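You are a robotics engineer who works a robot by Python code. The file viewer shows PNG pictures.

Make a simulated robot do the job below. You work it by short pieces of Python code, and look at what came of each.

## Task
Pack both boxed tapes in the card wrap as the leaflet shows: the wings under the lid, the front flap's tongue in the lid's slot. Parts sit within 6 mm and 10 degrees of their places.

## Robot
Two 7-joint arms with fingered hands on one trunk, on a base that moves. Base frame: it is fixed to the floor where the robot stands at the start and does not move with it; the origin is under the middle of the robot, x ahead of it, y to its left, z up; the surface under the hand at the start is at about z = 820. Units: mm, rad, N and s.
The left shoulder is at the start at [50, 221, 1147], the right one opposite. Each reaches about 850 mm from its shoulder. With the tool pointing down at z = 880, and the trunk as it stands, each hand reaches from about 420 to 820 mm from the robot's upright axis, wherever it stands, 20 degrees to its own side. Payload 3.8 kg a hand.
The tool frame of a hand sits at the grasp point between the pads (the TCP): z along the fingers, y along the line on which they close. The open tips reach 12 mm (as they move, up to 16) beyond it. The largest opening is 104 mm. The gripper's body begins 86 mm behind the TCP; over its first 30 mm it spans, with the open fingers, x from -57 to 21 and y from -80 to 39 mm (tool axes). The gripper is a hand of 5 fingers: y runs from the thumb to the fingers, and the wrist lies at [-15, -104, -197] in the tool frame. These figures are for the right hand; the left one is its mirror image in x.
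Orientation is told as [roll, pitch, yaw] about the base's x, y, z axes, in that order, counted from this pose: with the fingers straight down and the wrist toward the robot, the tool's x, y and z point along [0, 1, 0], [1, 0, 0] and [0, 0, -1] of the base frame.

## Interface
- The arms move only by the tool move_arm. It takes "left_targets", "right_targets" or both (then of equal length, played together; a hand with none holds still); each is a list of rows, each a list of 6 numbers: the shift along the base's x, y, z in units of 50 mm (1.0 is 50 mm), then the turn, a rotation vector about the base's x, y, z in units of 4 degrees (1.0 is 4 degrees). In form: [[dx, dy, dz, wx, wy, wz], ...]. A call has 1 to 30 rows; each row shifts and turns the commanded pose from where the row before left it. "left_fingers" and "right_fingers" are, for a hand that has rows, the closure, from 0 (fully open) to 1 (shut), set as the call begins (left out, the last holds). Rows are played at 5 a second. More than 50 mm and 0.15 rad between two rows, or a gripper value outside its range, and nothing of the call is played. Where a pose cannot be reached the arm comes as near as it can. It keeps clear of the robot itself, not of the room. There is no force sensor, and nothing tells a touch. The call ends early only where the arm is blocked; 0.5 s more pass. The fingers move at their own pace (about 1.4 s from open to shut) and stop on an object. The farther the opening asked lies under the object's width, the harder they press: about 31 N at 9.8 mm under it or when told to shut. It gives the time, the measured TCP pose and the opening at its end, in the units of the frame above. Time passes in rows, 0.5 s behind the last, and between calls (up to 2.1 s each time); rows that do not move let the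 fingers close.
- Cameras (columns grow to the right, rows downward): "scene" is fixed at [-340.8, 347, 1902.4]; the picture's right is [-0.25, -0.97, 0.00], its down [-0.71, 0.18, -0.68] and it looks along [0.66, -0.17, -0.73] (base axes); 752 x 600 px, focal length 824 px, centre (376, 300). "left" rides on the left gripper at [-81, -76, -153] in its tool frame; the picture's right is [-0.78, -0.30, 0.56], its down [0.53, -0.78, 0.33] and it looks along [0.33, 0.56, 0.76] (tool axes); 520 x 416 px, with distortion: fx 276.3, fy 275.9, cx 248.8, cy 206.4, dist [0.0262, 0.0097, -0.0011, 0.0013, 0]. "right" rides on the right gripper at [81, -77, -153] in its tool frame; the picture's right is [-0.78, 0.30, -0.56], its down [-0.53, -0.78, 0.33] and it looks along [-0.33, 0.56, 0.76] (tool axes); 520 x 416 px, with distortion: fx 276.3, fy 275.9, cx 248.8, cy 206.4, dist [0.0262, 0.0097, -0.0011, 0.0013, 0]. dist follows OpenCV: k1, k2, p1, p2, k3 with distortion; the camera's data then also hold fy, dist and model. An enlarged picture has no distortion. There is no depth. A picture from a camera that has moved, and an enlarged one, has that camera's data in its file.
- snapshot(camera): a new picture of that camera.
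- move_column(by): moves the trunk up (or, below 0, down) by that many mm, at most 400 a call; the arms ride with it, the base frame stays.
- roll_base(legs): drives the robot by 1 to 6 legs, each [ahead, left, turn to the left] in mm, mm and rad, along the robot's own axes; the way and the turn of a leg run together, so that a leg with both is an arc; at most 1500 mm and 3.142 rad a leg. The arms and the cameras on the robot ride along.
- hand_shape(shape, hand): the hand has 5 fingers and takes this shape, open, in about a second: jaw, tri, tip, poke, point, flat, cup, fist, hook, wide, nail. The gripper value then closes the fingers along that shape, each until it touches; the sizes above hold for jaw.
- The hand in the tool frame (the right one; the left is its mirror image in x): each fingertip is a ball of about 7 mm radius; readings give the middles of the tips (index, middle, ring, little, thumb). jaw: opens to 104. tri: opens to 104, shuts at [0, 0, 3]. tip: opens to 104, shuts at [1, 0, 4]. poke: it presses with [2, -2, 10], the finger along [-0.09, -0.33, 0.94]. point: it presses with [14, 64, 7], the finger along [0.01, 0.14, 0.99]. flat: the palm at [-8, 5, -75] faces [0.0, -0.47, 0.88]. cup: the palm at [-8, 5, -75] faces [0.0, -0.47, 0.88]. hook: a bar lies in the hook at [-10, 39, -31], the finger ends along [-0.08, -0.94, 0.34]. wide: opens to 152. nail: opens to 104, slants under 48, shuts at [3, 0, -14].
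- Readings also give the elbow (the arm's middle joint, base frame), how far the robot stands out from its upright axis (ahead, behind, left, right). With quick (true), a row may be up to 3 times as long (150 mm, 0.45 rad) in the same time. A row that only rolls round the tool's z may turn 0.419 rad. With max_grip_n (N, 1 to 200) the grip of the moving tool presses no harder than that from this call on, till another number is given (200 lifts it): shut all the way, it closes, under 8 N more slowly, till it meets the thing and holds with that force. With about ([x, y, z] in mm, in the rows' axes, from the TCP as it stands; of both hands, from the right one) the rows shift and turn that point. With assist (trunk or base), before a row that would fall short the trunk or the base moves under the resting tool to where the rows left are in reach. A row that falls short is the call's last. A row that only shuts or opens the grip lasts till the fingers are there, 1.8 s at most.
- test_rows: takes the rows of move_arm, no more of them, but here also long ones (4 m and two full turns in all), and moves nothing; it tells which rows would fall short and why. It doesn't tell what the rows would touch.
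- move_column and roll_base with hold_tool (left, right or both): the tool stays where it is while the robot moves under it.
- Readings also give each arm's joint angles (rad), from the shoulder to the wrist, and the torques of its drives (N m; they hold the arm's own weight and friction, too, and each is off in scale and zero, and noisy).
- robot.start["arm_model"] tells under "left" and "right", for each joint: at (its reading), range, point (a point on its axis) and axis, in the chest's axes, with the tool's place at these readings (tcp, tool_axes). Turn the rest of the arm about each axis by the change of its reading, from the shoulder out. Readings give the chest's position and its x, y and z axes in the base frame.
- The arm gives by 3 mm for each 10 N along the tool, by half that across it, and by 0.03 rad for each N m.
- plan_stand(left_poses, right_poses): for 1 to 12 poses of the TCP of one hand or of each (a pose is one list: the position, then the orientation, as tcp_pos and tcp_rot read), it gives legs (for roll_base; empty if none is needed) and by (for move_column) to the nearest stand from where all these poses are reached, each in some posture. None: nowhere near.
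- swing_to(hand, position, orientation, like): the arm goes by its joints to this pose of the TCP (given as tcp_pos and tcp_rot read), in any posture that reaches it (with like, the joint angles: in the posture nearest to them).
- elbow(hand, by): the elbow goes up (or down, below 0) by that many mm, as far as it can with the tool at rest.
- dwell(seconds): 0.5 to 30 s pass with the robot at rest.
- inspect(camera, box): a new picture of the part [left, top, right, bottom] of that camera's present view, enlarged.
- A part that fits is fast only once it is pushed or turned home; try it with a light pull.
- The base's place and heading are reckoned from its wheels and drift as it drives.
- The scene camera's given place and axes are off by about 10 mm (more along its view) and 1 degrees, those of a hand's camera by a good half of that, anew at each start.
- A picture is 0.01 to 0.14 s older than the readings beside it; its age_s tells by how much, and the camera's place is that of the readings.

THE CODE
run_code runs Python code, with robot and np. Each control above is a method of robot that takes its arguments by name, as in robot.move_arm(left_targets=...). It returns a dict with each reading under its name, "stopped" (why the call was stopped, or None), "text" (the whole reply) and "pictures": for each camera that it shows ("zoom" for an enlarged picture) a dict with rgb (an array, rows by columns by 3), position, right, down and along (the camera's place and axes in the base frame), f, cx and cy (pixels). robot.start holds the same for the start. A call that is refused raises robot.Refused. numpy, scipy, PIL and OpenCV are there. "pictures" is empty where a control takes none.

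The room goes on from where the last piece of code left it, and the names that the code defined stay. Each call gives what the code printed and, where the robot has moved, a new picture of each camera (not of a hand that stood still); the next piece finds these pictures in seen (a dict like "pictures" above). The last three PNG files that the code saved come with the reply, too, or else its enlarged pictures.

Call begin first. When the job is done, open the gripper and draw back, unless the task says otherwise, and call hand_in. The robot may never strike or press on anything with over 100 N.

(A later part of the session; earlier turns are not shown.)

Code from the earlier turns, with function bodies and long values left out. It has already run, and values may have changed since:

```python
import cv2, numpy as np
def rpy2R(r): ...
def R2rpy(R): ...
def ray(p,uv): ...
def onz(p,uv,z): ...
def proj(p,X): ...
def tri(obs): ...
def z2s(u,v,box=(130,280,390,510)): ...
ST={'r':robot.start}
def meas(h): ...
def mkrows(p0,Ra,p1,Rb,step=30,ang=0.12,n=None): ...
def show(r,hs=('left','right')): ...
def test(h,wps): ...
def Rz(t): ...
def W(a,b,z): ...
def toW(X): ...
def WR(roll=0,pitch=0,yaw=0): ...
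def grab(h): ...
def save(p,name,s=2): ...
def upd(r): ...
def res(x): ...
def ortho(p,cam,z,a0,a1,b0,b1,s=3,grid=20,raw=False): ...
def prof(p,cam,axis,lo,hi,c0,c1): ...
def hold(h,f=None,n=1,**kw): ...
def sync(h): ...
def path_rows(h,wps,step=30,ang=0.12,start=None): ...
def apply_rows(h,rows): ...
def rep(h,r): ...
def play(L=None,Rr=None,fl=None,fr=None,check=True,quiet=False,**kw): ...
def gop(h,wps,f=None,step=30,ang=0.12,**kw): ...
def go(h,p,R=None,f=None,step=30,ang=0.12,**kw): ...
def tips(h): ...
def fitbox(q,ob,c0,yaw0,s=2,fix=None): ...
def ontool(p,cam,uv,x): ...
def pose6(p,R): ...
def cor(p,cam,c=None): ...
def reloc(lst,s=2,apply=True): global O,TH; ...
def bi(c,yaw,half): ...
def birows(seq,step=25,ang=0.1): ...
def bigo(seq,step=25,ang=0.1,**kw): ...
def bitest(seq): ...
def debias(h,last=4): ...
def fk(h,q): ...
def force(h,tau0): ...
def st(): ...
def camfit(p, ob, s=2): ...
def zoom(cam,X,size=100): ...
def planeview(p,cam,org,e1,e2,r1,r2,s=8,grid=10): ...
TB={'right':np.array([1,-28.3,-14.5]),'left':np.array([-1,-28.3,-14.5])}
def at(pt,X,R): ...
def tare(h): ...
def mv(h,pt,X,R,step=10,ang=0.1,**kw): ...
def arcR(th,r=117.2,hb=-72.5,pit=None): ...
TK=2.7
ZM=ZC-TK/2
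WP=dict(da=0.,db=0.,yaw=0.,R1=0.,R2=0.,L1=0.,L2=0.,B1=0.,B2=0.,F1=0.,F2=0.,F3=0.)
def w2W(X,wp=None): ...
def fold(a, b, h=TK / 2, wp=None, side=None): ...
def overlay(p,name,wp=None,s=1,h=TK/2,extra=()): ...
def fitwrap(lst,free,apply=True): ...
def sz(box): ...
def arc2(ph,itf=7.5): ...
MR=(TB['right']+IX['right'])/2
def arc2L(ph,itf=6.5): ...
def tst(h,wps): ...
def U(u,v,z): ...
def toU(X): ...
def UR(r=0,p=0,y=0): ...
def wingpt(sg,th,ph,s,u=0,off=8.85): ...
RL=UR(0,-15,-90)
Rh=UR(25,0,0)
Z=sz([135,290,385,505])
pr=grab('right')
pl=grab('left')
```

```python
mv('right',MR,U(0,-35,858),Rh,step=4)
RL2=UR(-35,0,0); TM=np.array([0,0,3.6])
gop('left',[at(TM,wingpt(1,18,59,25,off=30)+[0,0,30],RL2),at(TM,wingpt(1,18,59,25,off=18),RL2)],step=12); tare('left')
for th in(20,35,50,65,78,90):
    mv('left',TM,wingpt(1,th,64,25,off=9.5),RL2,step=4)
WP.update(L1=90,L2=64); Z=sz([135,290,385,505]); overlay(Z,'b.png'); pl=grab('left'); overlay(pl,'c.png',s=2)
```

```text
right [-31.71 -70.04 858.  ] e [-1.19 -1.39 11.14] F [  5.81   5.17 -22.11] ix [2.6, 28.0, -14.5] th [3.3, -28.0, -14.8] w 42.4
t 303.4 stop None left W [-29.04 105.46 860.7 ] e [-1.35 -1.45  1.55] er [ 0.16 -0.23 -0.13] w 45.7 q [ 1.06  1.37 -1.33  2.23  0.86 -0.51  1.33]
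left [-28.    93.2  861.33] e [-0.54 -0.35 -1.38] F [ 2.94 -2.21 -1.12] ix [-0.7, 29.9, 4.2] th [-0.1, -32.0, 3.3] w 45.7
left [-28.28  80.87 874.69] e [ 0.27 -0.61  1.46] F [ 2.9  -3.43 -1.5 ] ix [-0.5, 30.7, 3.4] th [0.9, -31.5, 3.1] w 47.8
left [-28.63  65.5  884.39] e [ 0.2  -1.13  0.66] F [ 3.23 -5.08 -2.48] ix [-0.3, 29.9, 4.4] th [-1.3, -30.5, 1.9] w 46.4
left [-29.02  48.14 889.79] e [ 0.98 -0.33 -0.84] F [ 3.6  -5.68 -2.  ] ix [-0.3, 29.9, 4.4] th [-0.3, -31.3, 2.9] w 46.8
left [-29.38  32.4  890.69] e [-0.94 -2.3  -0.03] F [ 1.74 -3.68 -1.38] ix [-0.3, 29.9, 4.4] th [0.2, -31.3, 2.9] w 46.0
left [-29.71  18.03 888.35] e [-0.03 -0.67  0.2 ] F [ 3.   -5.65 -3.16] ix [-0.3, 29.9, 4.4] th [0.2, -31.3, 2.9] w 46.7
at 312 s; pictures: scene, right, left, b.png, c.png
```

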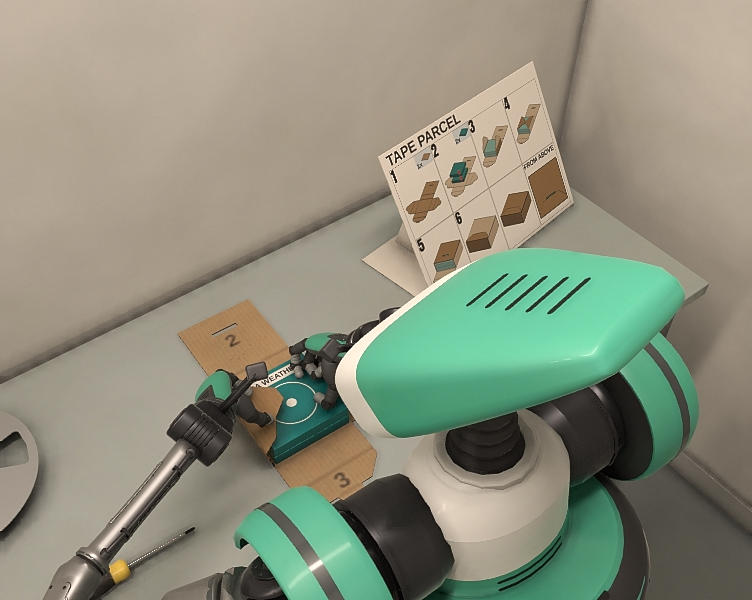

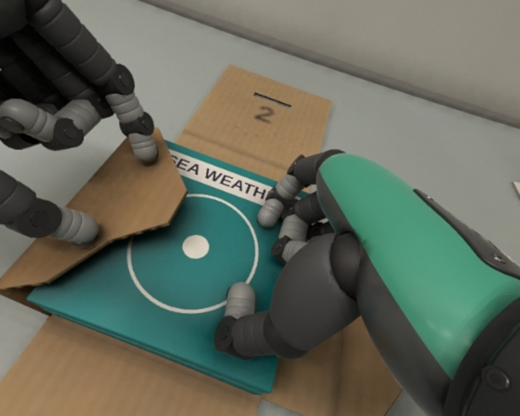

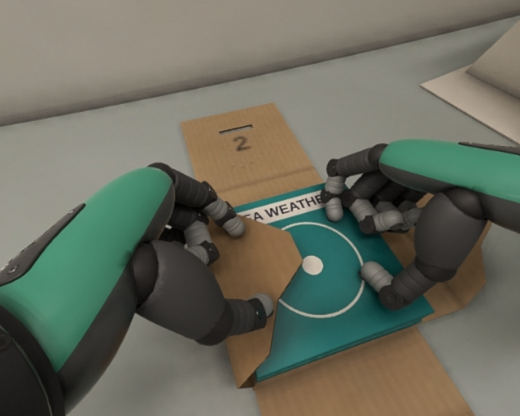

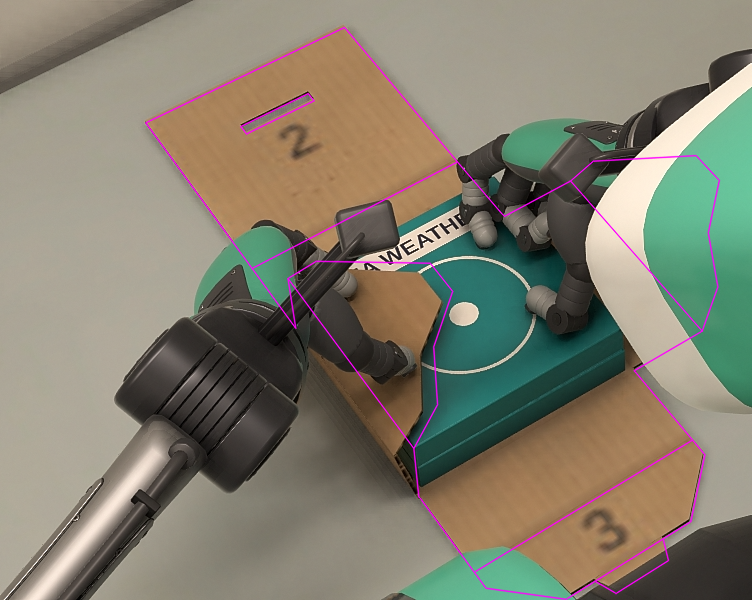

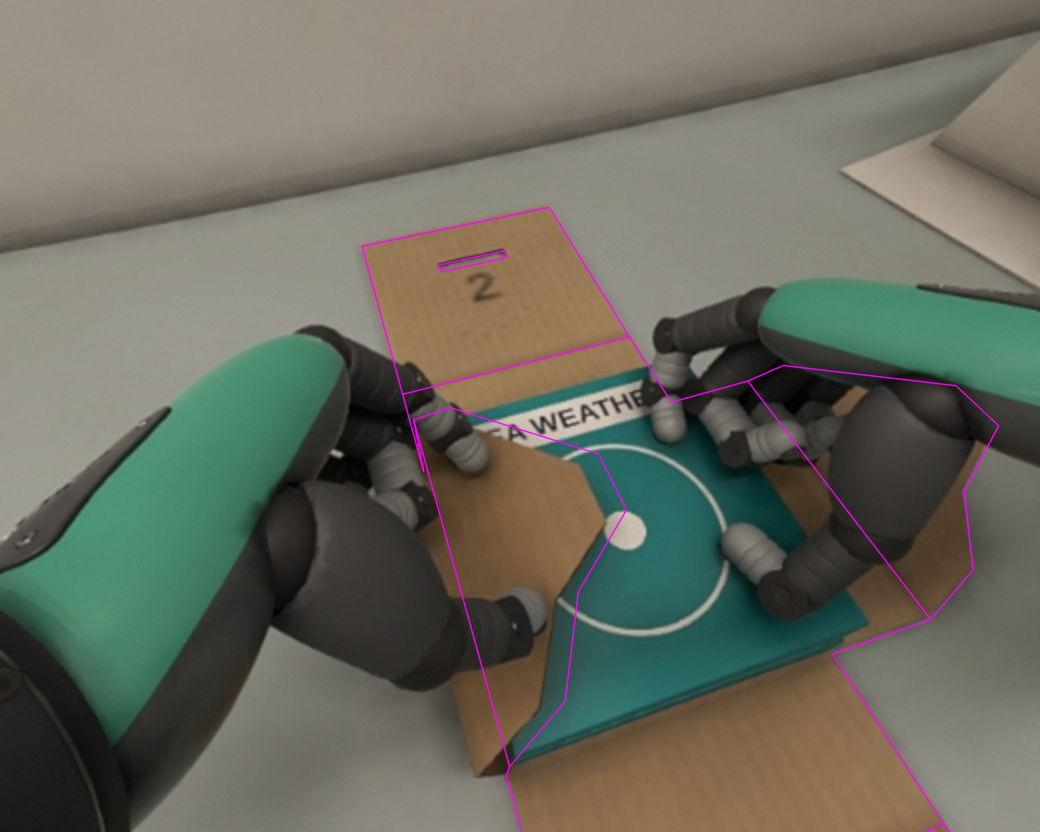

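```python
pr=grab('right')
fitwrap([(pl,2,{'wL_f-':(476,776),'wL_e-':(540,707),'wL_d-':(556,600),'wL_c-':(603,520),'wL_b-':(578,463)}),(pr,1,{'wL_a-':(157,127),'wL_b-':(187,190),'wL_c-':(169,221),'wL_d-':(132,232)})],['L1','L2'])
overlay(pl,'c.png',s=2,h=-TK/2); overlay(pr,'a.png',s=2,h=-TK/2); print(toU(tips('left')[0]),toU(tips('left')[4]))
zoom('left',U(-68,72,845),120);
```

```text
{'L1': 82.5, 'L2': 78.1} res mm [  2.1   0.4   1.7   0.9   1.9  -0.3   3.4  -0.2   3.    0.4   1.8   1.3  -0.1   0.2  -0.6   0.9 -14.4   5.6]
[ 29.89  51.63 888.18] [-31.31  53.1  888.88]
at 312 s; pictures: c.png, a.png
```

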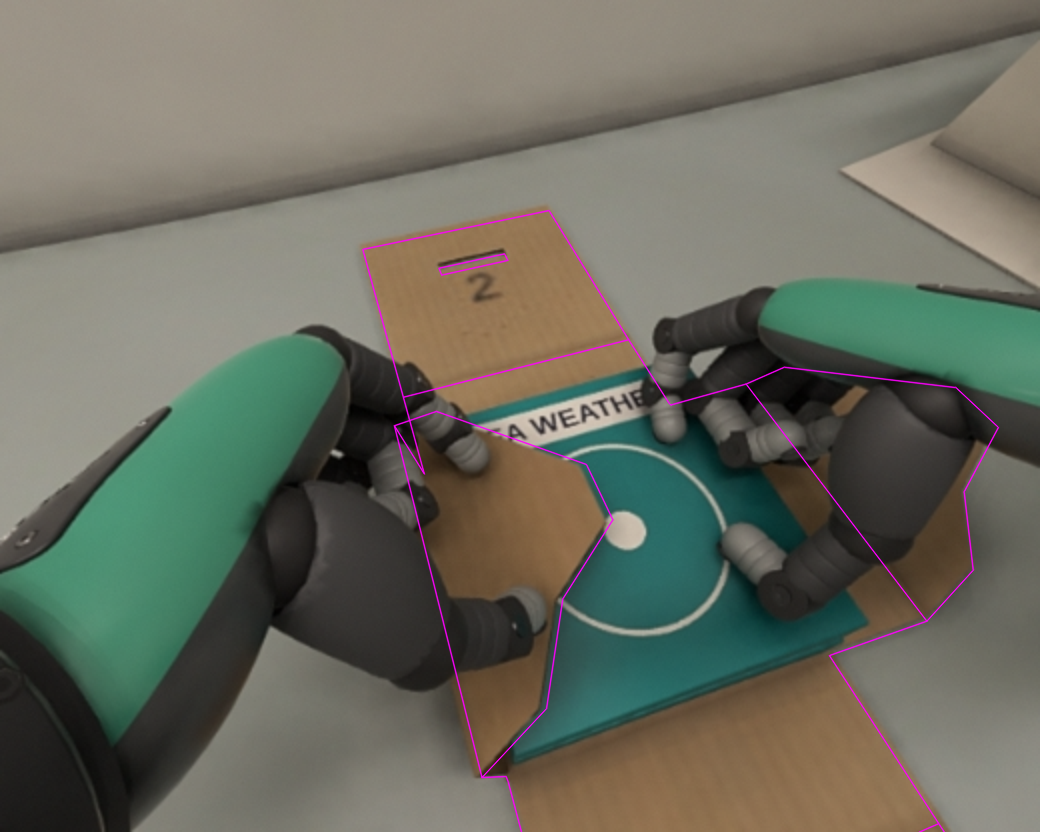

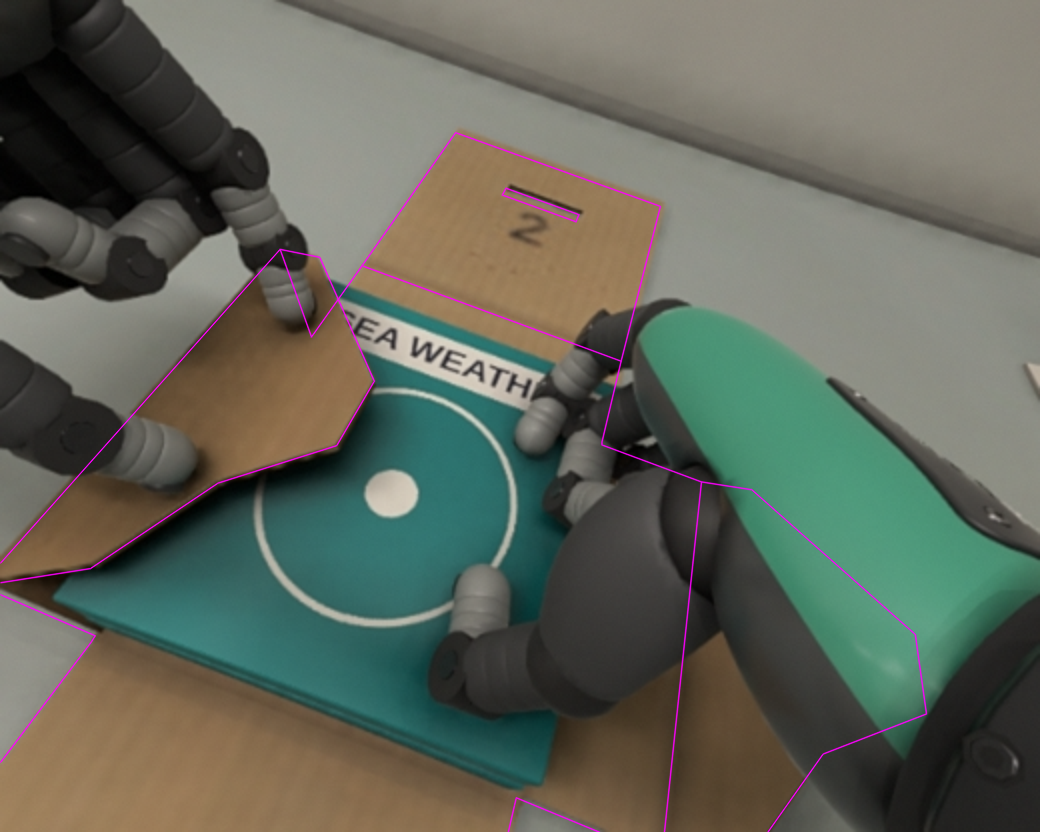

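```python
tare('left')
mv('left',TM,wingpt(1,88,80,31,off=9.5),RL2,step=3)
mv('left',TM,wingpt(1,94,82,35,off=9),RL2,step=3)
mv('left',TM,wingpt(1,94,90,36,off=7),RL2,step=3)
pl=grab('left'); pr=grab('right'); WP.update(L1=92,L2=92); overlay(pl,'c.png',s=2,h=-TK/2); print(toU(tips('left')[0]),toU(tips('left')[4]))
zoom('left',U(-68,72,845),120);
```

```text
left [-29.9    9.66 884.56] e [-0.53 -0.36  1.69] F [ 0.6  -0.01  0.29] ix [-0.3, 29.9, 4.4] th [-0.4, -31.6, 2.8] w 46.3
left [-30.15  -1.27 880.15] e [-0.83 -0.49 -1.1 ] F [-0.52  0.68  1.41] ix [-0.3, 29.9, 4.4] th [0.6, -32.1, 1.7] w 46.9
left [-30.19  -3.38 873.21] e [-0.12  0.36  3.25] F [-1.07  0.09 -4.74] ix [-0.9, 29.6, 4.6] th [-1.3, -31.8, 2.6] w 46.1
[ 29.48  30.68 876.27] [-31.93  31.58 877.89]
at 316 s; pictures: scene, left, c.png
```

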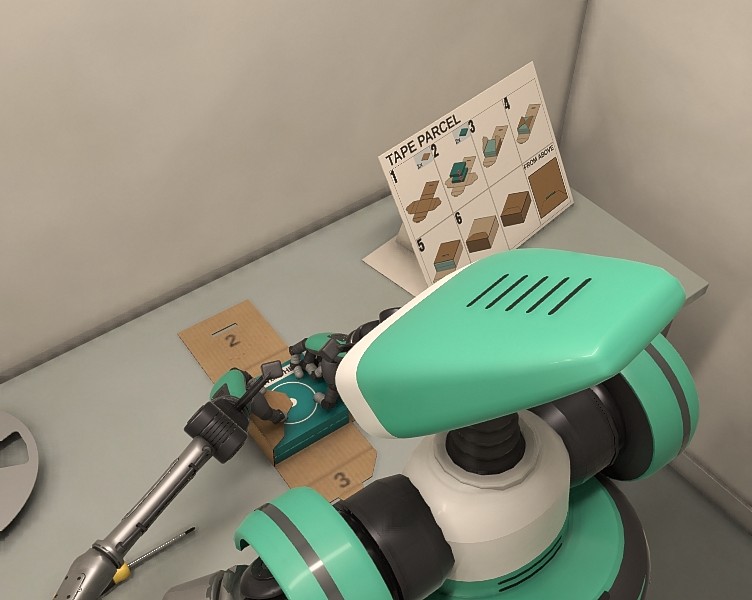

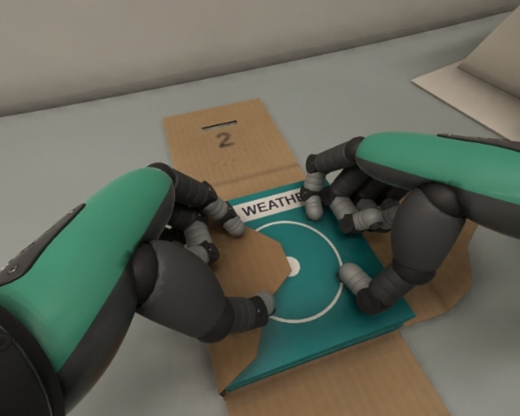

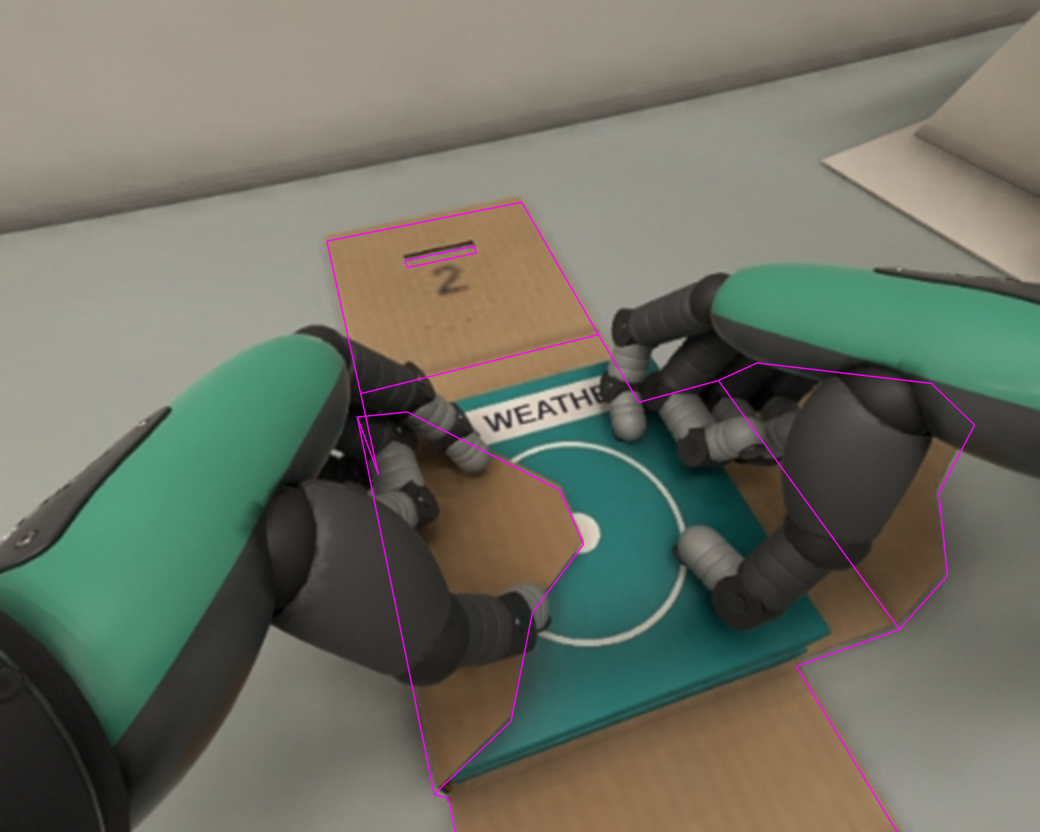

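```python
mv('left',TM,U(4,32,870),RL2,step=2)
mv('right',MR,U(0,-38,920),Rh,step=8)
RR=UR(0,-15,90)
gop('right',[at(MR,U(0,-110,950),UR(10,-5,45)),at(TB['right'],U(0,-192,920),RR)],step=20)
gop('right',[at(TB['right'],U(0,-192,843),RR)],step=12); tare('right')
mv('right',TB['right'],wingpt(-1,0,38,46),RR,step=5)
for th in(15,30,45):
    mv('right',TB['right'],wingpt(-1,th,48,46),RR,step=5)
pl=grab('left'); WP.update(R1=45,R2=48); overlay(pl,'c.png',s=2); pr=grab('right'); overlay(pr,'a.png',s=2,h=-TK/2)
```

```text
left [-26.19  -3.15 870.  ] e [-0.32 -1.92  5.85] F [ 3.29  0.74 -9.73] ix [-0.3, 26.8, 3.1] th [-0.9, -34.3, 3.4] w 47.4
right [-31.78 -73.04 920.  ] e [-1.43 -0.66  0.44] F [ 2.61  2.06 -0.69] ix [1.0, 27.7, -14.1] th [0.9, -28.7, -14.3] w 42.1
t 322.8 stop None right W [ -33.6  -197.58  913.5 ] e [-0.03 -1.64  0.18] er [ 0.24 -0.17  0.24] w 41.7 q [ 0.86  1.04 -0.74  1.82  1.98 -1.22 -1.08]
t 324.7 stop None right W [ -32.85 -197.35  836.2 ] e [ 0.72 -1.41 -0.12] er [0.18 0.05 0.13] w 41.7 q [ 0.77  1.   -0.81  1.73  1.94 -1.13 -1.22]
right [ -34.56 -195.8   842.5 ] e [-0.46 -0.6   0.68] F [ 1.94  1.96 -0.45] ix [1.0, 27.7, -14.1] th [0.9, -28.7, -14.3] w 41.7
right [ -34.23 -181.25  870.46] e [-1.69 -1.85 -0.08] F [ 2.92  3.45 -0.04] ix [1.0, 27.7, -14.1] th [0.9, -28.7, -14.3] w 42.1
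right [ -33.89 -165.95  888.15] e [-0.22 -2.08 -0.67] F [2.48 4.37 0.3 ] ix [1.0, 27.7, -14.1] th [1.3, -27.7, -15.0] w 42.1
right [ -33.45 -146.58  901.28] e [-1.69 -3.09  0.7 ] F [2.02 4.75 0.91] ix [1.0, 27.7, -14.1] th [3.1, -28.2, -15.4] w 42.6
at 331 s; pictures: scene, right, left, c.png, a.png
```

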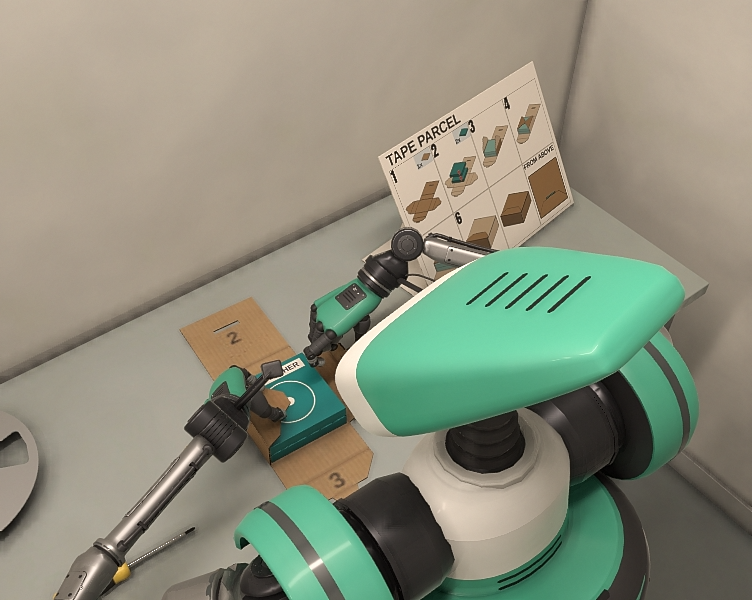

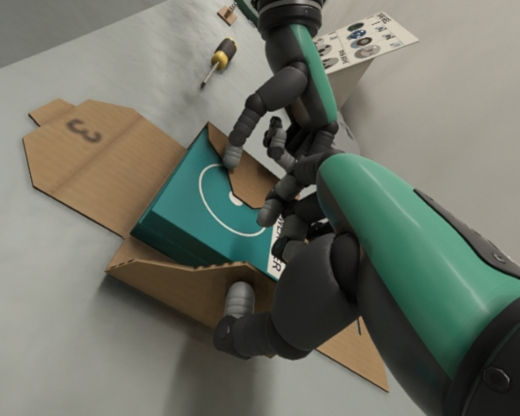

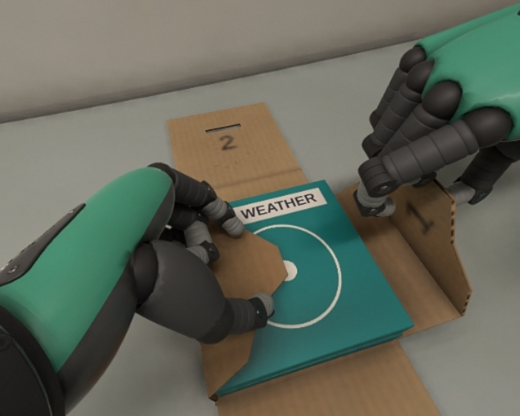

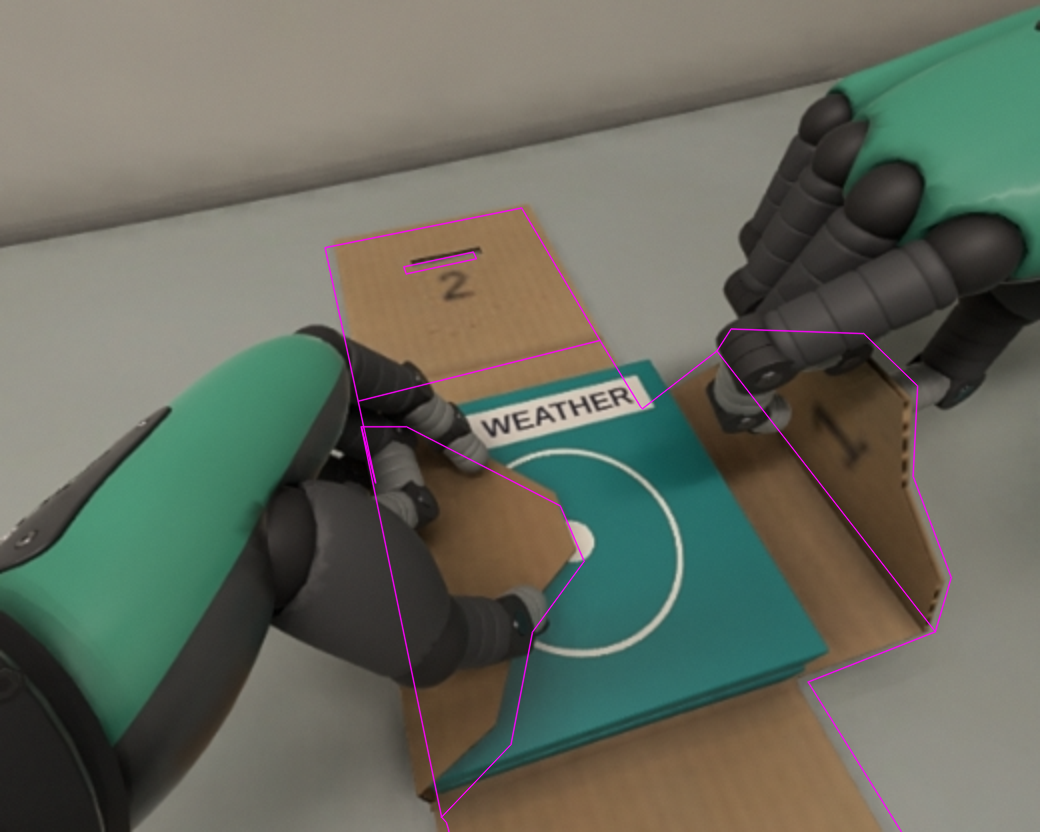

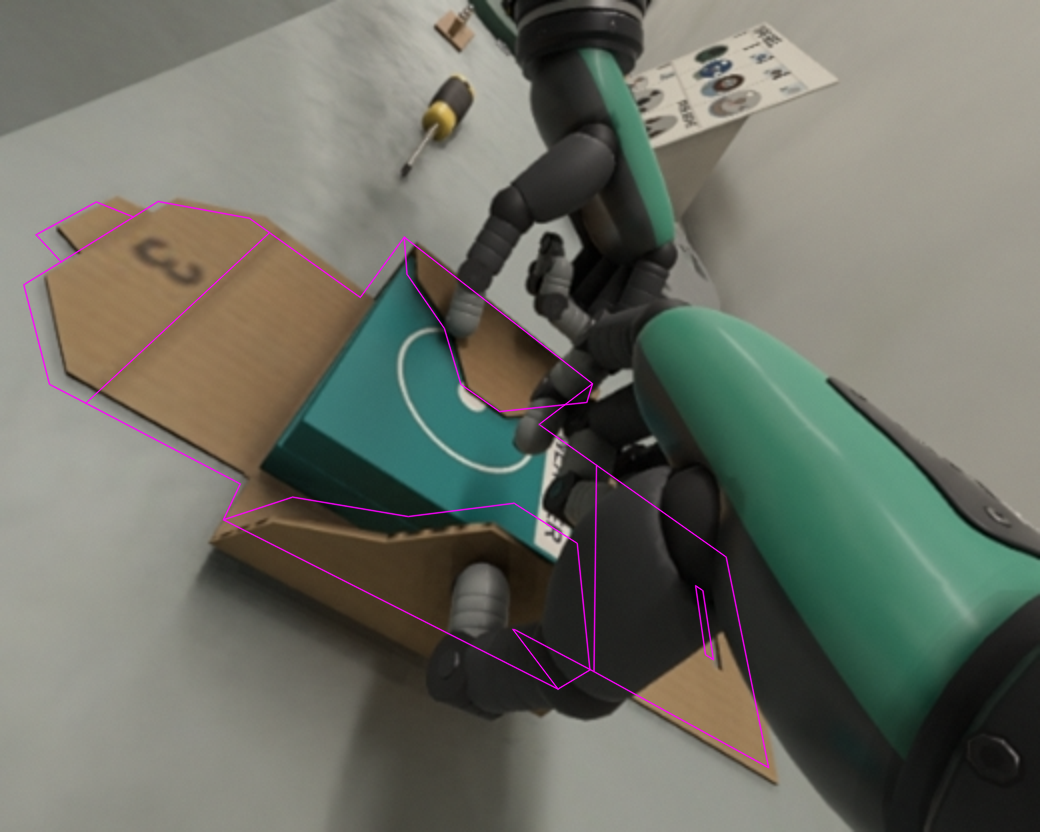

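```python
fitwrap([(pl,2,{'lidL':(334,240),'lidR':(528,205),'bNR':(800,678),'wR_f':(925,630),'wR_d':(903,485),'wR_e':(940,587),'wL_f-':(418,796),'wL_c-':(574,547),'wL_b-':(553,493),'wL_e-':(497,724)}),
(pr,2,{'f_a':(68,372),'f_b':(45,278),'t_b':(57,229),'t_c':(118,197),'f_c':(177,199),'f_d':(265,216),'bNR':(246,473),'wR_f-':(211,542),'lidR':(776,784),'wR_c-':(497,530),'wR_d-':(385,543)})],['da','db','yaw','R1','R2','L1','L2'])
fitbox(cor(pl,'left'),dict(FR=(651,360),NL=(438,788),NR=(826,650)),[-28,-35,861],0,s=2,fix=860.9); print('base centre',w2W([3.2,-2.9,0]))
overlay(pl,'c.png',s=2); print(toU(tips('right')[4]))
```

```text
{'da': -30.2, 'db': -31.2, 'yaw': -3.1, 'R1': 30.5, 'R2': 64.6, 'L1': 92.1, 'L2': 91.3} res mm [-0.2 -0.   1.1 -0.5 -0.6  0.6  1.4  1.5  0.6 -0.   0.1 -2.2 -0.7  0.7  1.3  0.5  1.1  0.  -0.5  1.1 -0.2  0.7  0.4 -0.9  1.2 -0.3  0.1  0.8  0.4  0.3  0.1
  1.1  1.6  1.8 -1.3  0.4  1.  -1.7 -1.4 -0.5  1.3 -0.7]
box [-26.36 -34.21 860.8 ] [ 0.03 -0.04 -2.33] res [-1.12 -0.27 -1.92 -0.16  2.85 -0.7  -0.52  0.25 -0.36]
base centre [-26.95 -34.1    0.  ]
[  -4.06 -116.07  902.77]
at 331 s; pictures: c.png
```

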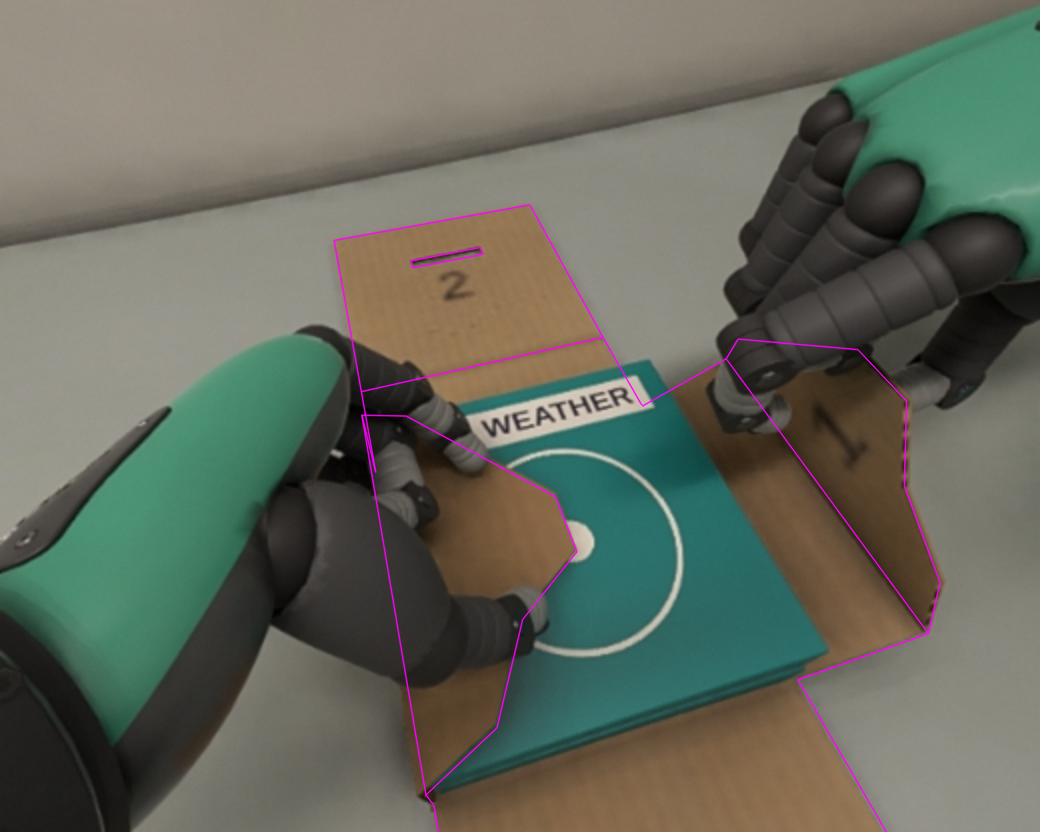

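```python
RR=UR(0,-18,90)
for th in(42,52,62):
    mv('right',TB['right'],wingpt(-1,th,67,55),RR,step=5)
gop('right',[at(TB['right'],wingpt(-1,45,55,55),RR),at(TB['right'],wingpt(-1,28,42,55,off=14),RR),at(TB['right'],U(0,-175,940),RR)],step=6)
RR2=UR(35,0,0)
gop('right',[(W(*U(0,-165,965)),UR(20,-5,45)),(W(*U(0,-170,945)),RR2)],step=25)
upd(robot.hand_shape(shape='tip',hand='right')); hold('right',0.55); print(ST['r']['right_fingertips'])
WP.update(R1=36,R2=45); pl=grab('left'); overlay(pl,'c.png',s=2); pr=grab('right'); overlay(pr,'a.png',s=2)
```

```text
right [ -32.14 -131.27  907.95] e [-0.62 -3.01  0.19] F [ 4.46  6.74 -0.61] ix [1.0, 27.7, -14.1] th [2.4, -27.5, -16.4] w 42.6
right [ -31.32 -115.83  911.13] e [-1.31 -1.46 -0.39] F [ 4.79  8.27 -0.96] ix [1.0, 27.7, -14.1] th [3.7, -29.0, -14.6] w 42.0
right [ -30.47 -100.06  911.58] e [-0.3  -2.05  0.87] F [ 3.87  8.15 -0.41] ix [1.0, 27.7, -14.1] th [2.6, -28.6, -15.3] w 42.5
t 340.2 stop None right W [ -32.95 -178.85  936.7 ] e [ 0.66 -1.3   1.75] er [0.23 0.1  0.13] w 41.8 q [ 0.88  1.03 -0.73  1.85  2.   -1.18 -1.01]
t 343.4 stop None right W [ -36.91 -204.65  947.5 ] e [-0.89 -0.79  2.5 ] er [-0.24 -0.27 -0.04] w 41.8 q [ 0.77  1.46 -0.79  2.34  1.12 -0.7   1.22]
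[[0.1, 28.9, 4.1], [-9.0, -4.3, -48.1], [-25.6, -8.5, -54.3], [-36.7, -8.3, -61.7], [-1.0, -31.9, 3.1]]
at 346 s; pictures: scene, right, c.png, a.png
```

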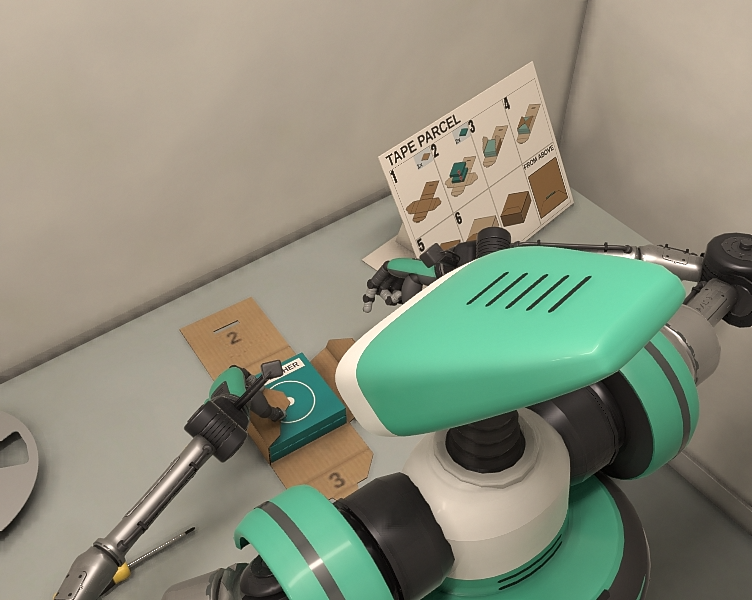

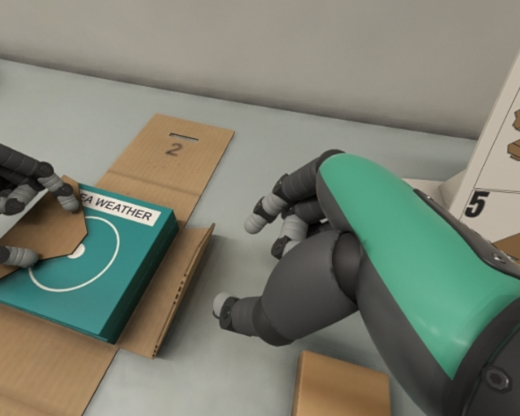

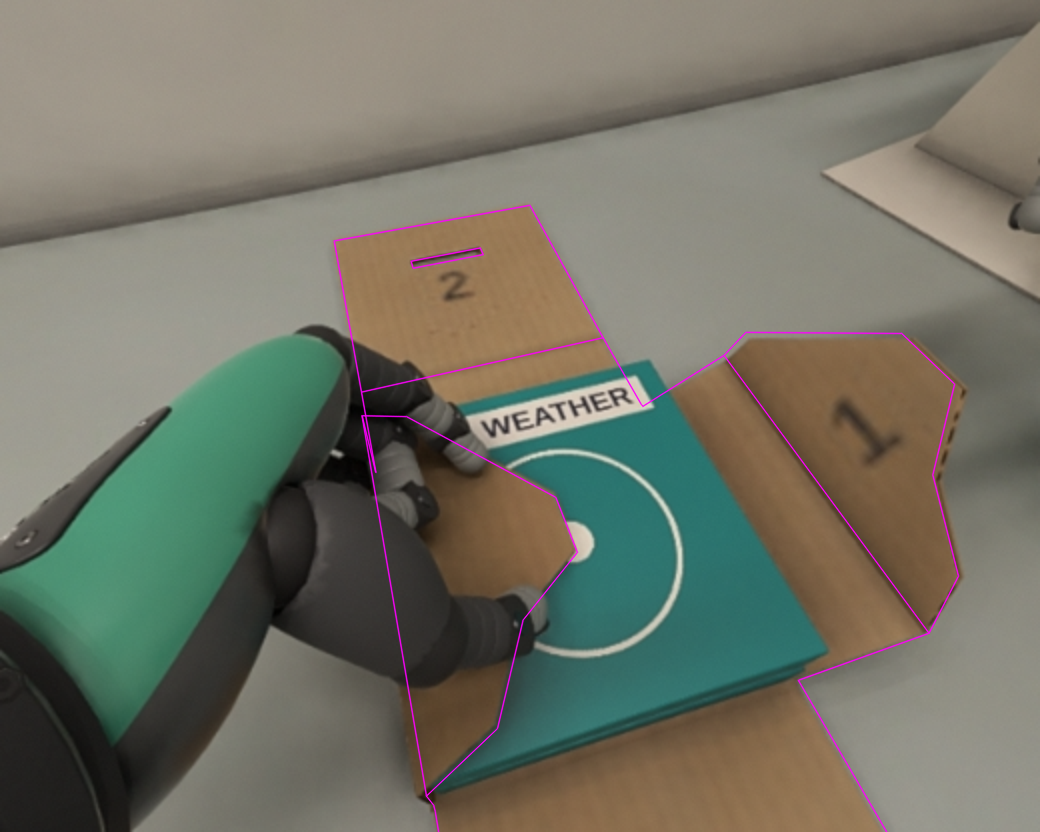

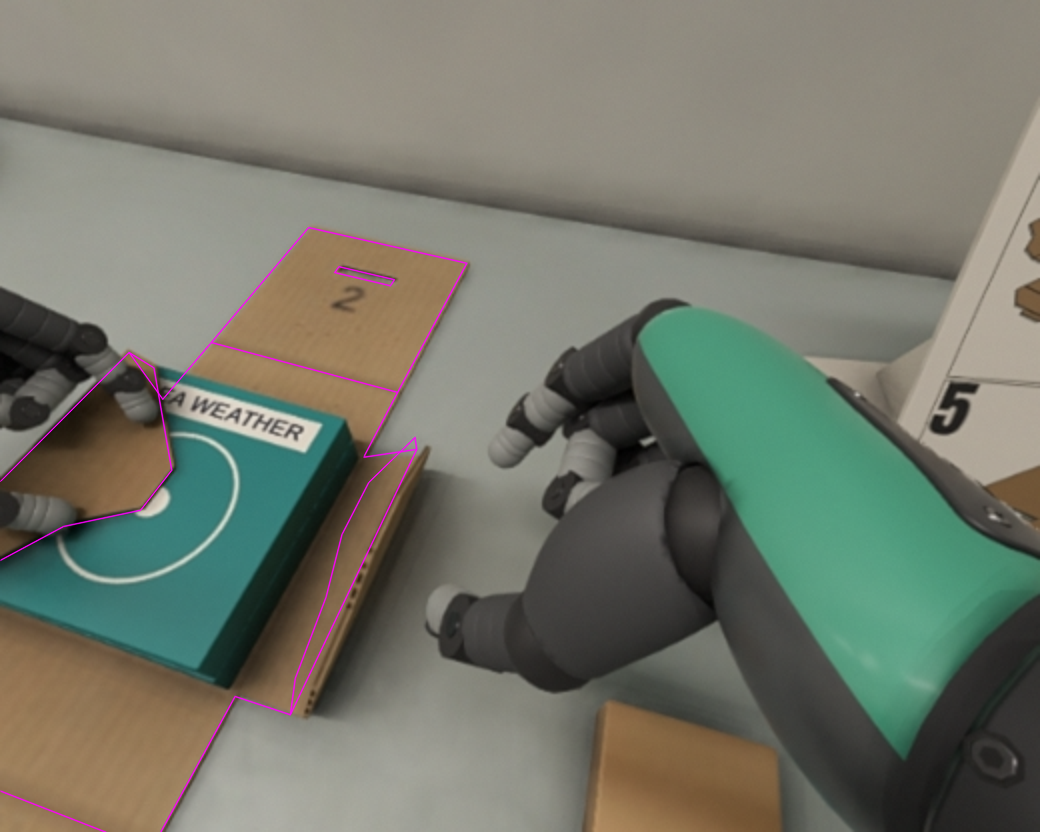

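```python
gop('right',[at(TM,wingpt(-1,30,45,24,u=2,off=30)+[0,0,30],RR2),at(TM,wingpt(-1,30,45,24,u=2,off=18),RR2)],step=12); tare('right')
for th,ph in((32,55),(45,64),(60,68),(75,70),(88,72)):
    mv('right',TM,wingpt(-1,th,ph,24,u=2,off=9.5),RR2,step=4)
mv('right',TM,wingpt(-1,94,78,29,u=2,off=9),RR2,step=3)
mv('right',TM,wingpt(-1,94,90,31,u=2,off=7.5),RR2,step=3)
WP.update(R1=92,R2=90); pl=grab('left'); overlay(pl,'c.png',s=2,h=-TK/2); pr=grab('right'); overlay(pr,'a.png',s=2,h=-TK/2)
```

```text
t 348.0 stop None right W [ -31.71 -175.14  868.2 ] e [ 0.62 -2.76  1.73] er [-0.24 -0.27  0.02] w 46.4 q [ 0.71  1.28 -0.94  2.26  0.78 -0.66  1.36]
right [ -31.49 -156.63  869.9 ] e [-1.59 -1.72  3.15] F [ 3.13  3.15 -1.41] ix [0.2, 29.5, 4.6] th [-1.0, -31.9, 3.1] w 46.7
right [ -30.62 -140.35  880.66] e [-2.23 -0.5   2.29] F [ 2.94  4.48 -0.7 ] ix [0.2, 29.5, 4.6] th [-1.0, -31.9, 3.1] w 46.7
right [ -29.65 -122.04  887.22] e [ 0.28 -1.83  1.53] F [ 5.22  7.58 -2.84] ix [0.1, 31.7, 3.8] th [-0.1, -31.1, 2.5] w 47.3
right [ -28.66 -103.64  888.77] e [-2.06 -0.33  2.08] F [ 4.56  7.97 -2.18] ix [0.1, 31.7, 3.8] th [0.0, -32.1, 3.7] w 47.5
right [-27.82 -87.89 885.96] e [-2.43 -2.38  1.99] F [ 5.5   9.49 -3.14] ix [-0.1, 29.3, 5.0] th [0.1, -31.1, 3.0] w 46.6
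right [-27.12 -74.76 881.68] e [-2.26 -2.42  1.47] F [ 5.98 11.17 -5.78] ix [-0.1, 29.3, 5.0] th [0.1, -31.1, 3.0] w 46.2
right [-26.91 -70.78 874.05] e [-2.18 -3.91  4.3 ] F [ 6.21 11.17 -8.63] ix [-0.1, 29.3, 5.0] th [0.9, -32.3, 2.5] w 47.1
at 357 s; pictures: scene, right, c.png, a.png
```

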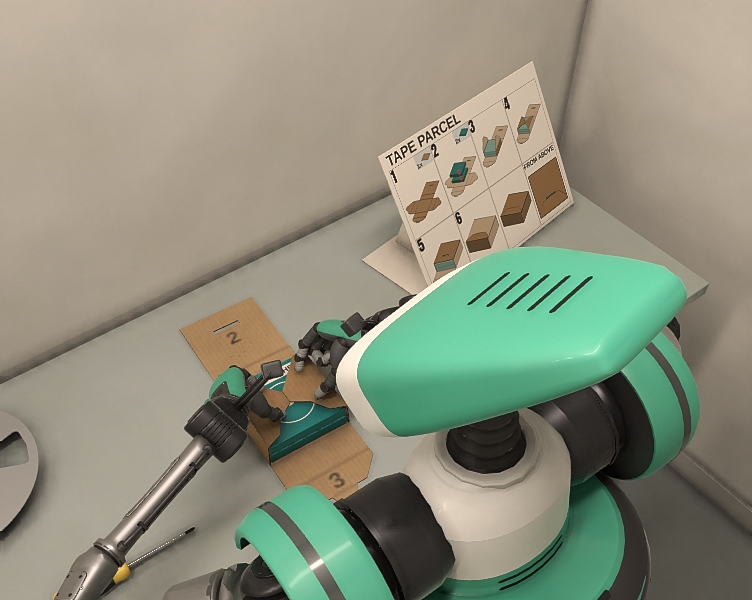

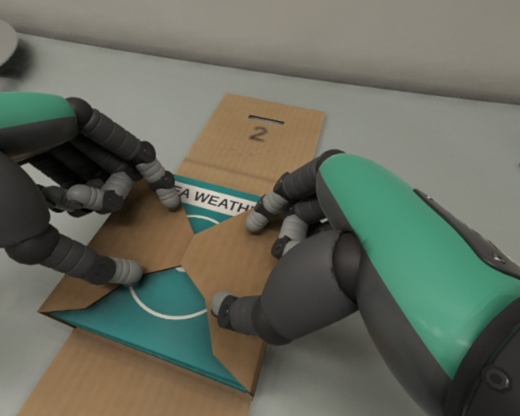

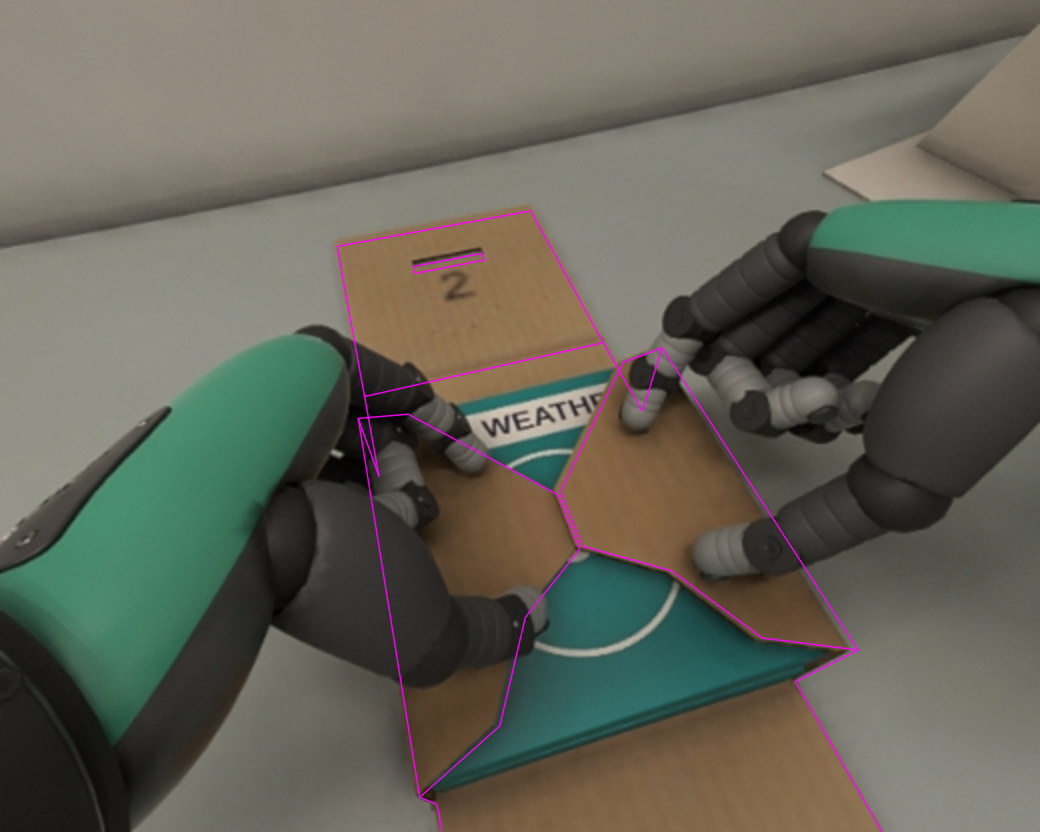

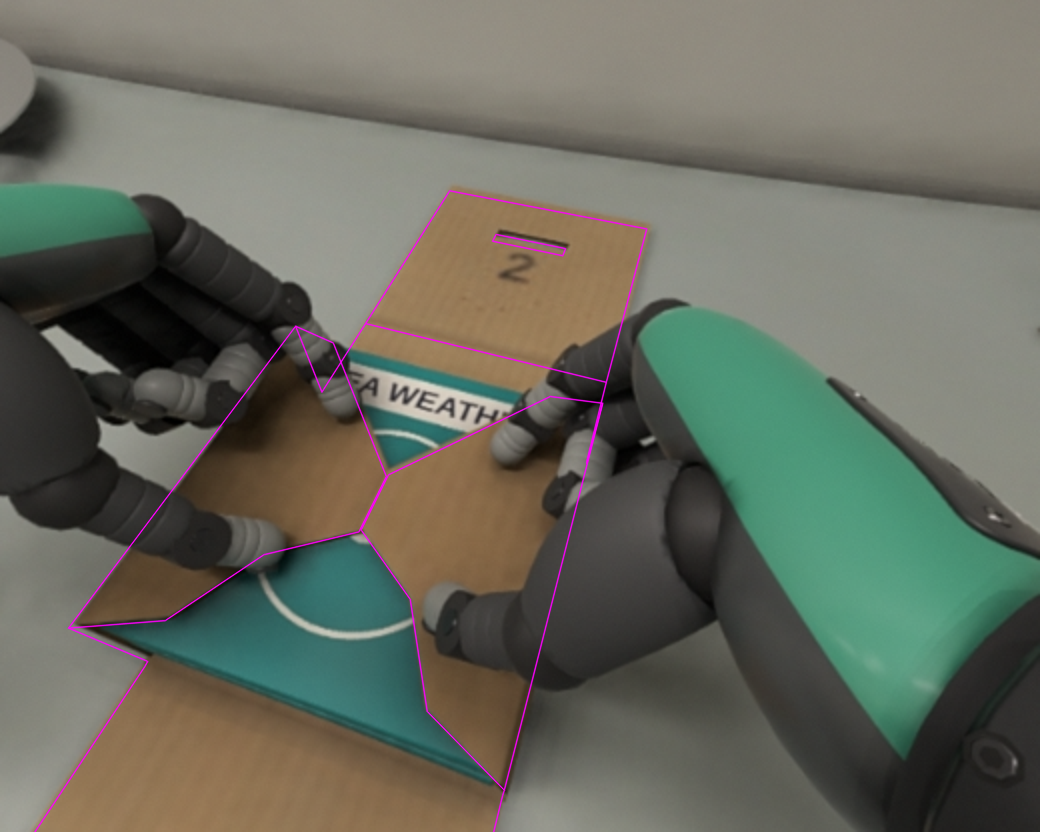

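```python
upd(robot.dwell(seconds=3))
def both(seq,step=5,ang=0.1,**kw):
    return bigo([{'left':l,'right':r} for l,r in seq],step=step,ang=ang,**kw)
both([(at(TM,wingpt(1,80,80,38,u=4),RL2),at(TM,wingpt(-1,80,80,31,u=2),RR2)),(at(TM,wingpt(1,62,62,38,u=4,off=12),RL2),at(TM,wingpt(-1,62,62,31,u=2,off=12),RR2))],step=4)
both([(at(TM,U(4,130,940),RL2),at(TM,U(2,-130,940),RR2))],step=10)
WP.update(R1=64,R2=64,L1=64,L2=64); pl=grab('left'); overlay(pl,'c.png',s=2,h=-TK/2); pr=grab('right'); overlay(pr,'a.png',s=2,h=-TK/2)
```

```text
t 364.8 stop None left W [-17.33  47.64 905.2 ] e [ 1.18 -2.49  0.77] er [ 0.05 -0.12 -0.02] w 47.6 q [ 1.09  1.2  -1.22  2.26  0.84 -0.75  1.43]
t 364.8 stop None right W [ -32.09 -124.17  899.7 ] e [-2.42 -1.62  1.07] er [ 0.18 -0.01  0.02] w 47.6 q [ 0.78  1.11 -0.92  2.31  0.74 -0.88  1.42]
t 366.6 stop None left W [-15.09  95.55 946.1 ] e [ 0.88 -2.02  3.15] er [ 0.04 -0.23 -0.01] w 47.6 q [ 1.15  1.37 -1.16  2.28  1.12 -0.71  1.23]
t 366.6 stop None right W [ -35.12 -168.82  943.9 ] e [-3.12 -2.73  0.95] er [ 0.18 -0.01  0.02] w 47.6 q [ 0.81  1.31 -0.82  2.36  0.99 -0.82  1.33]
at 367 s; pictures: scene, right, left, c.png, a.png
```

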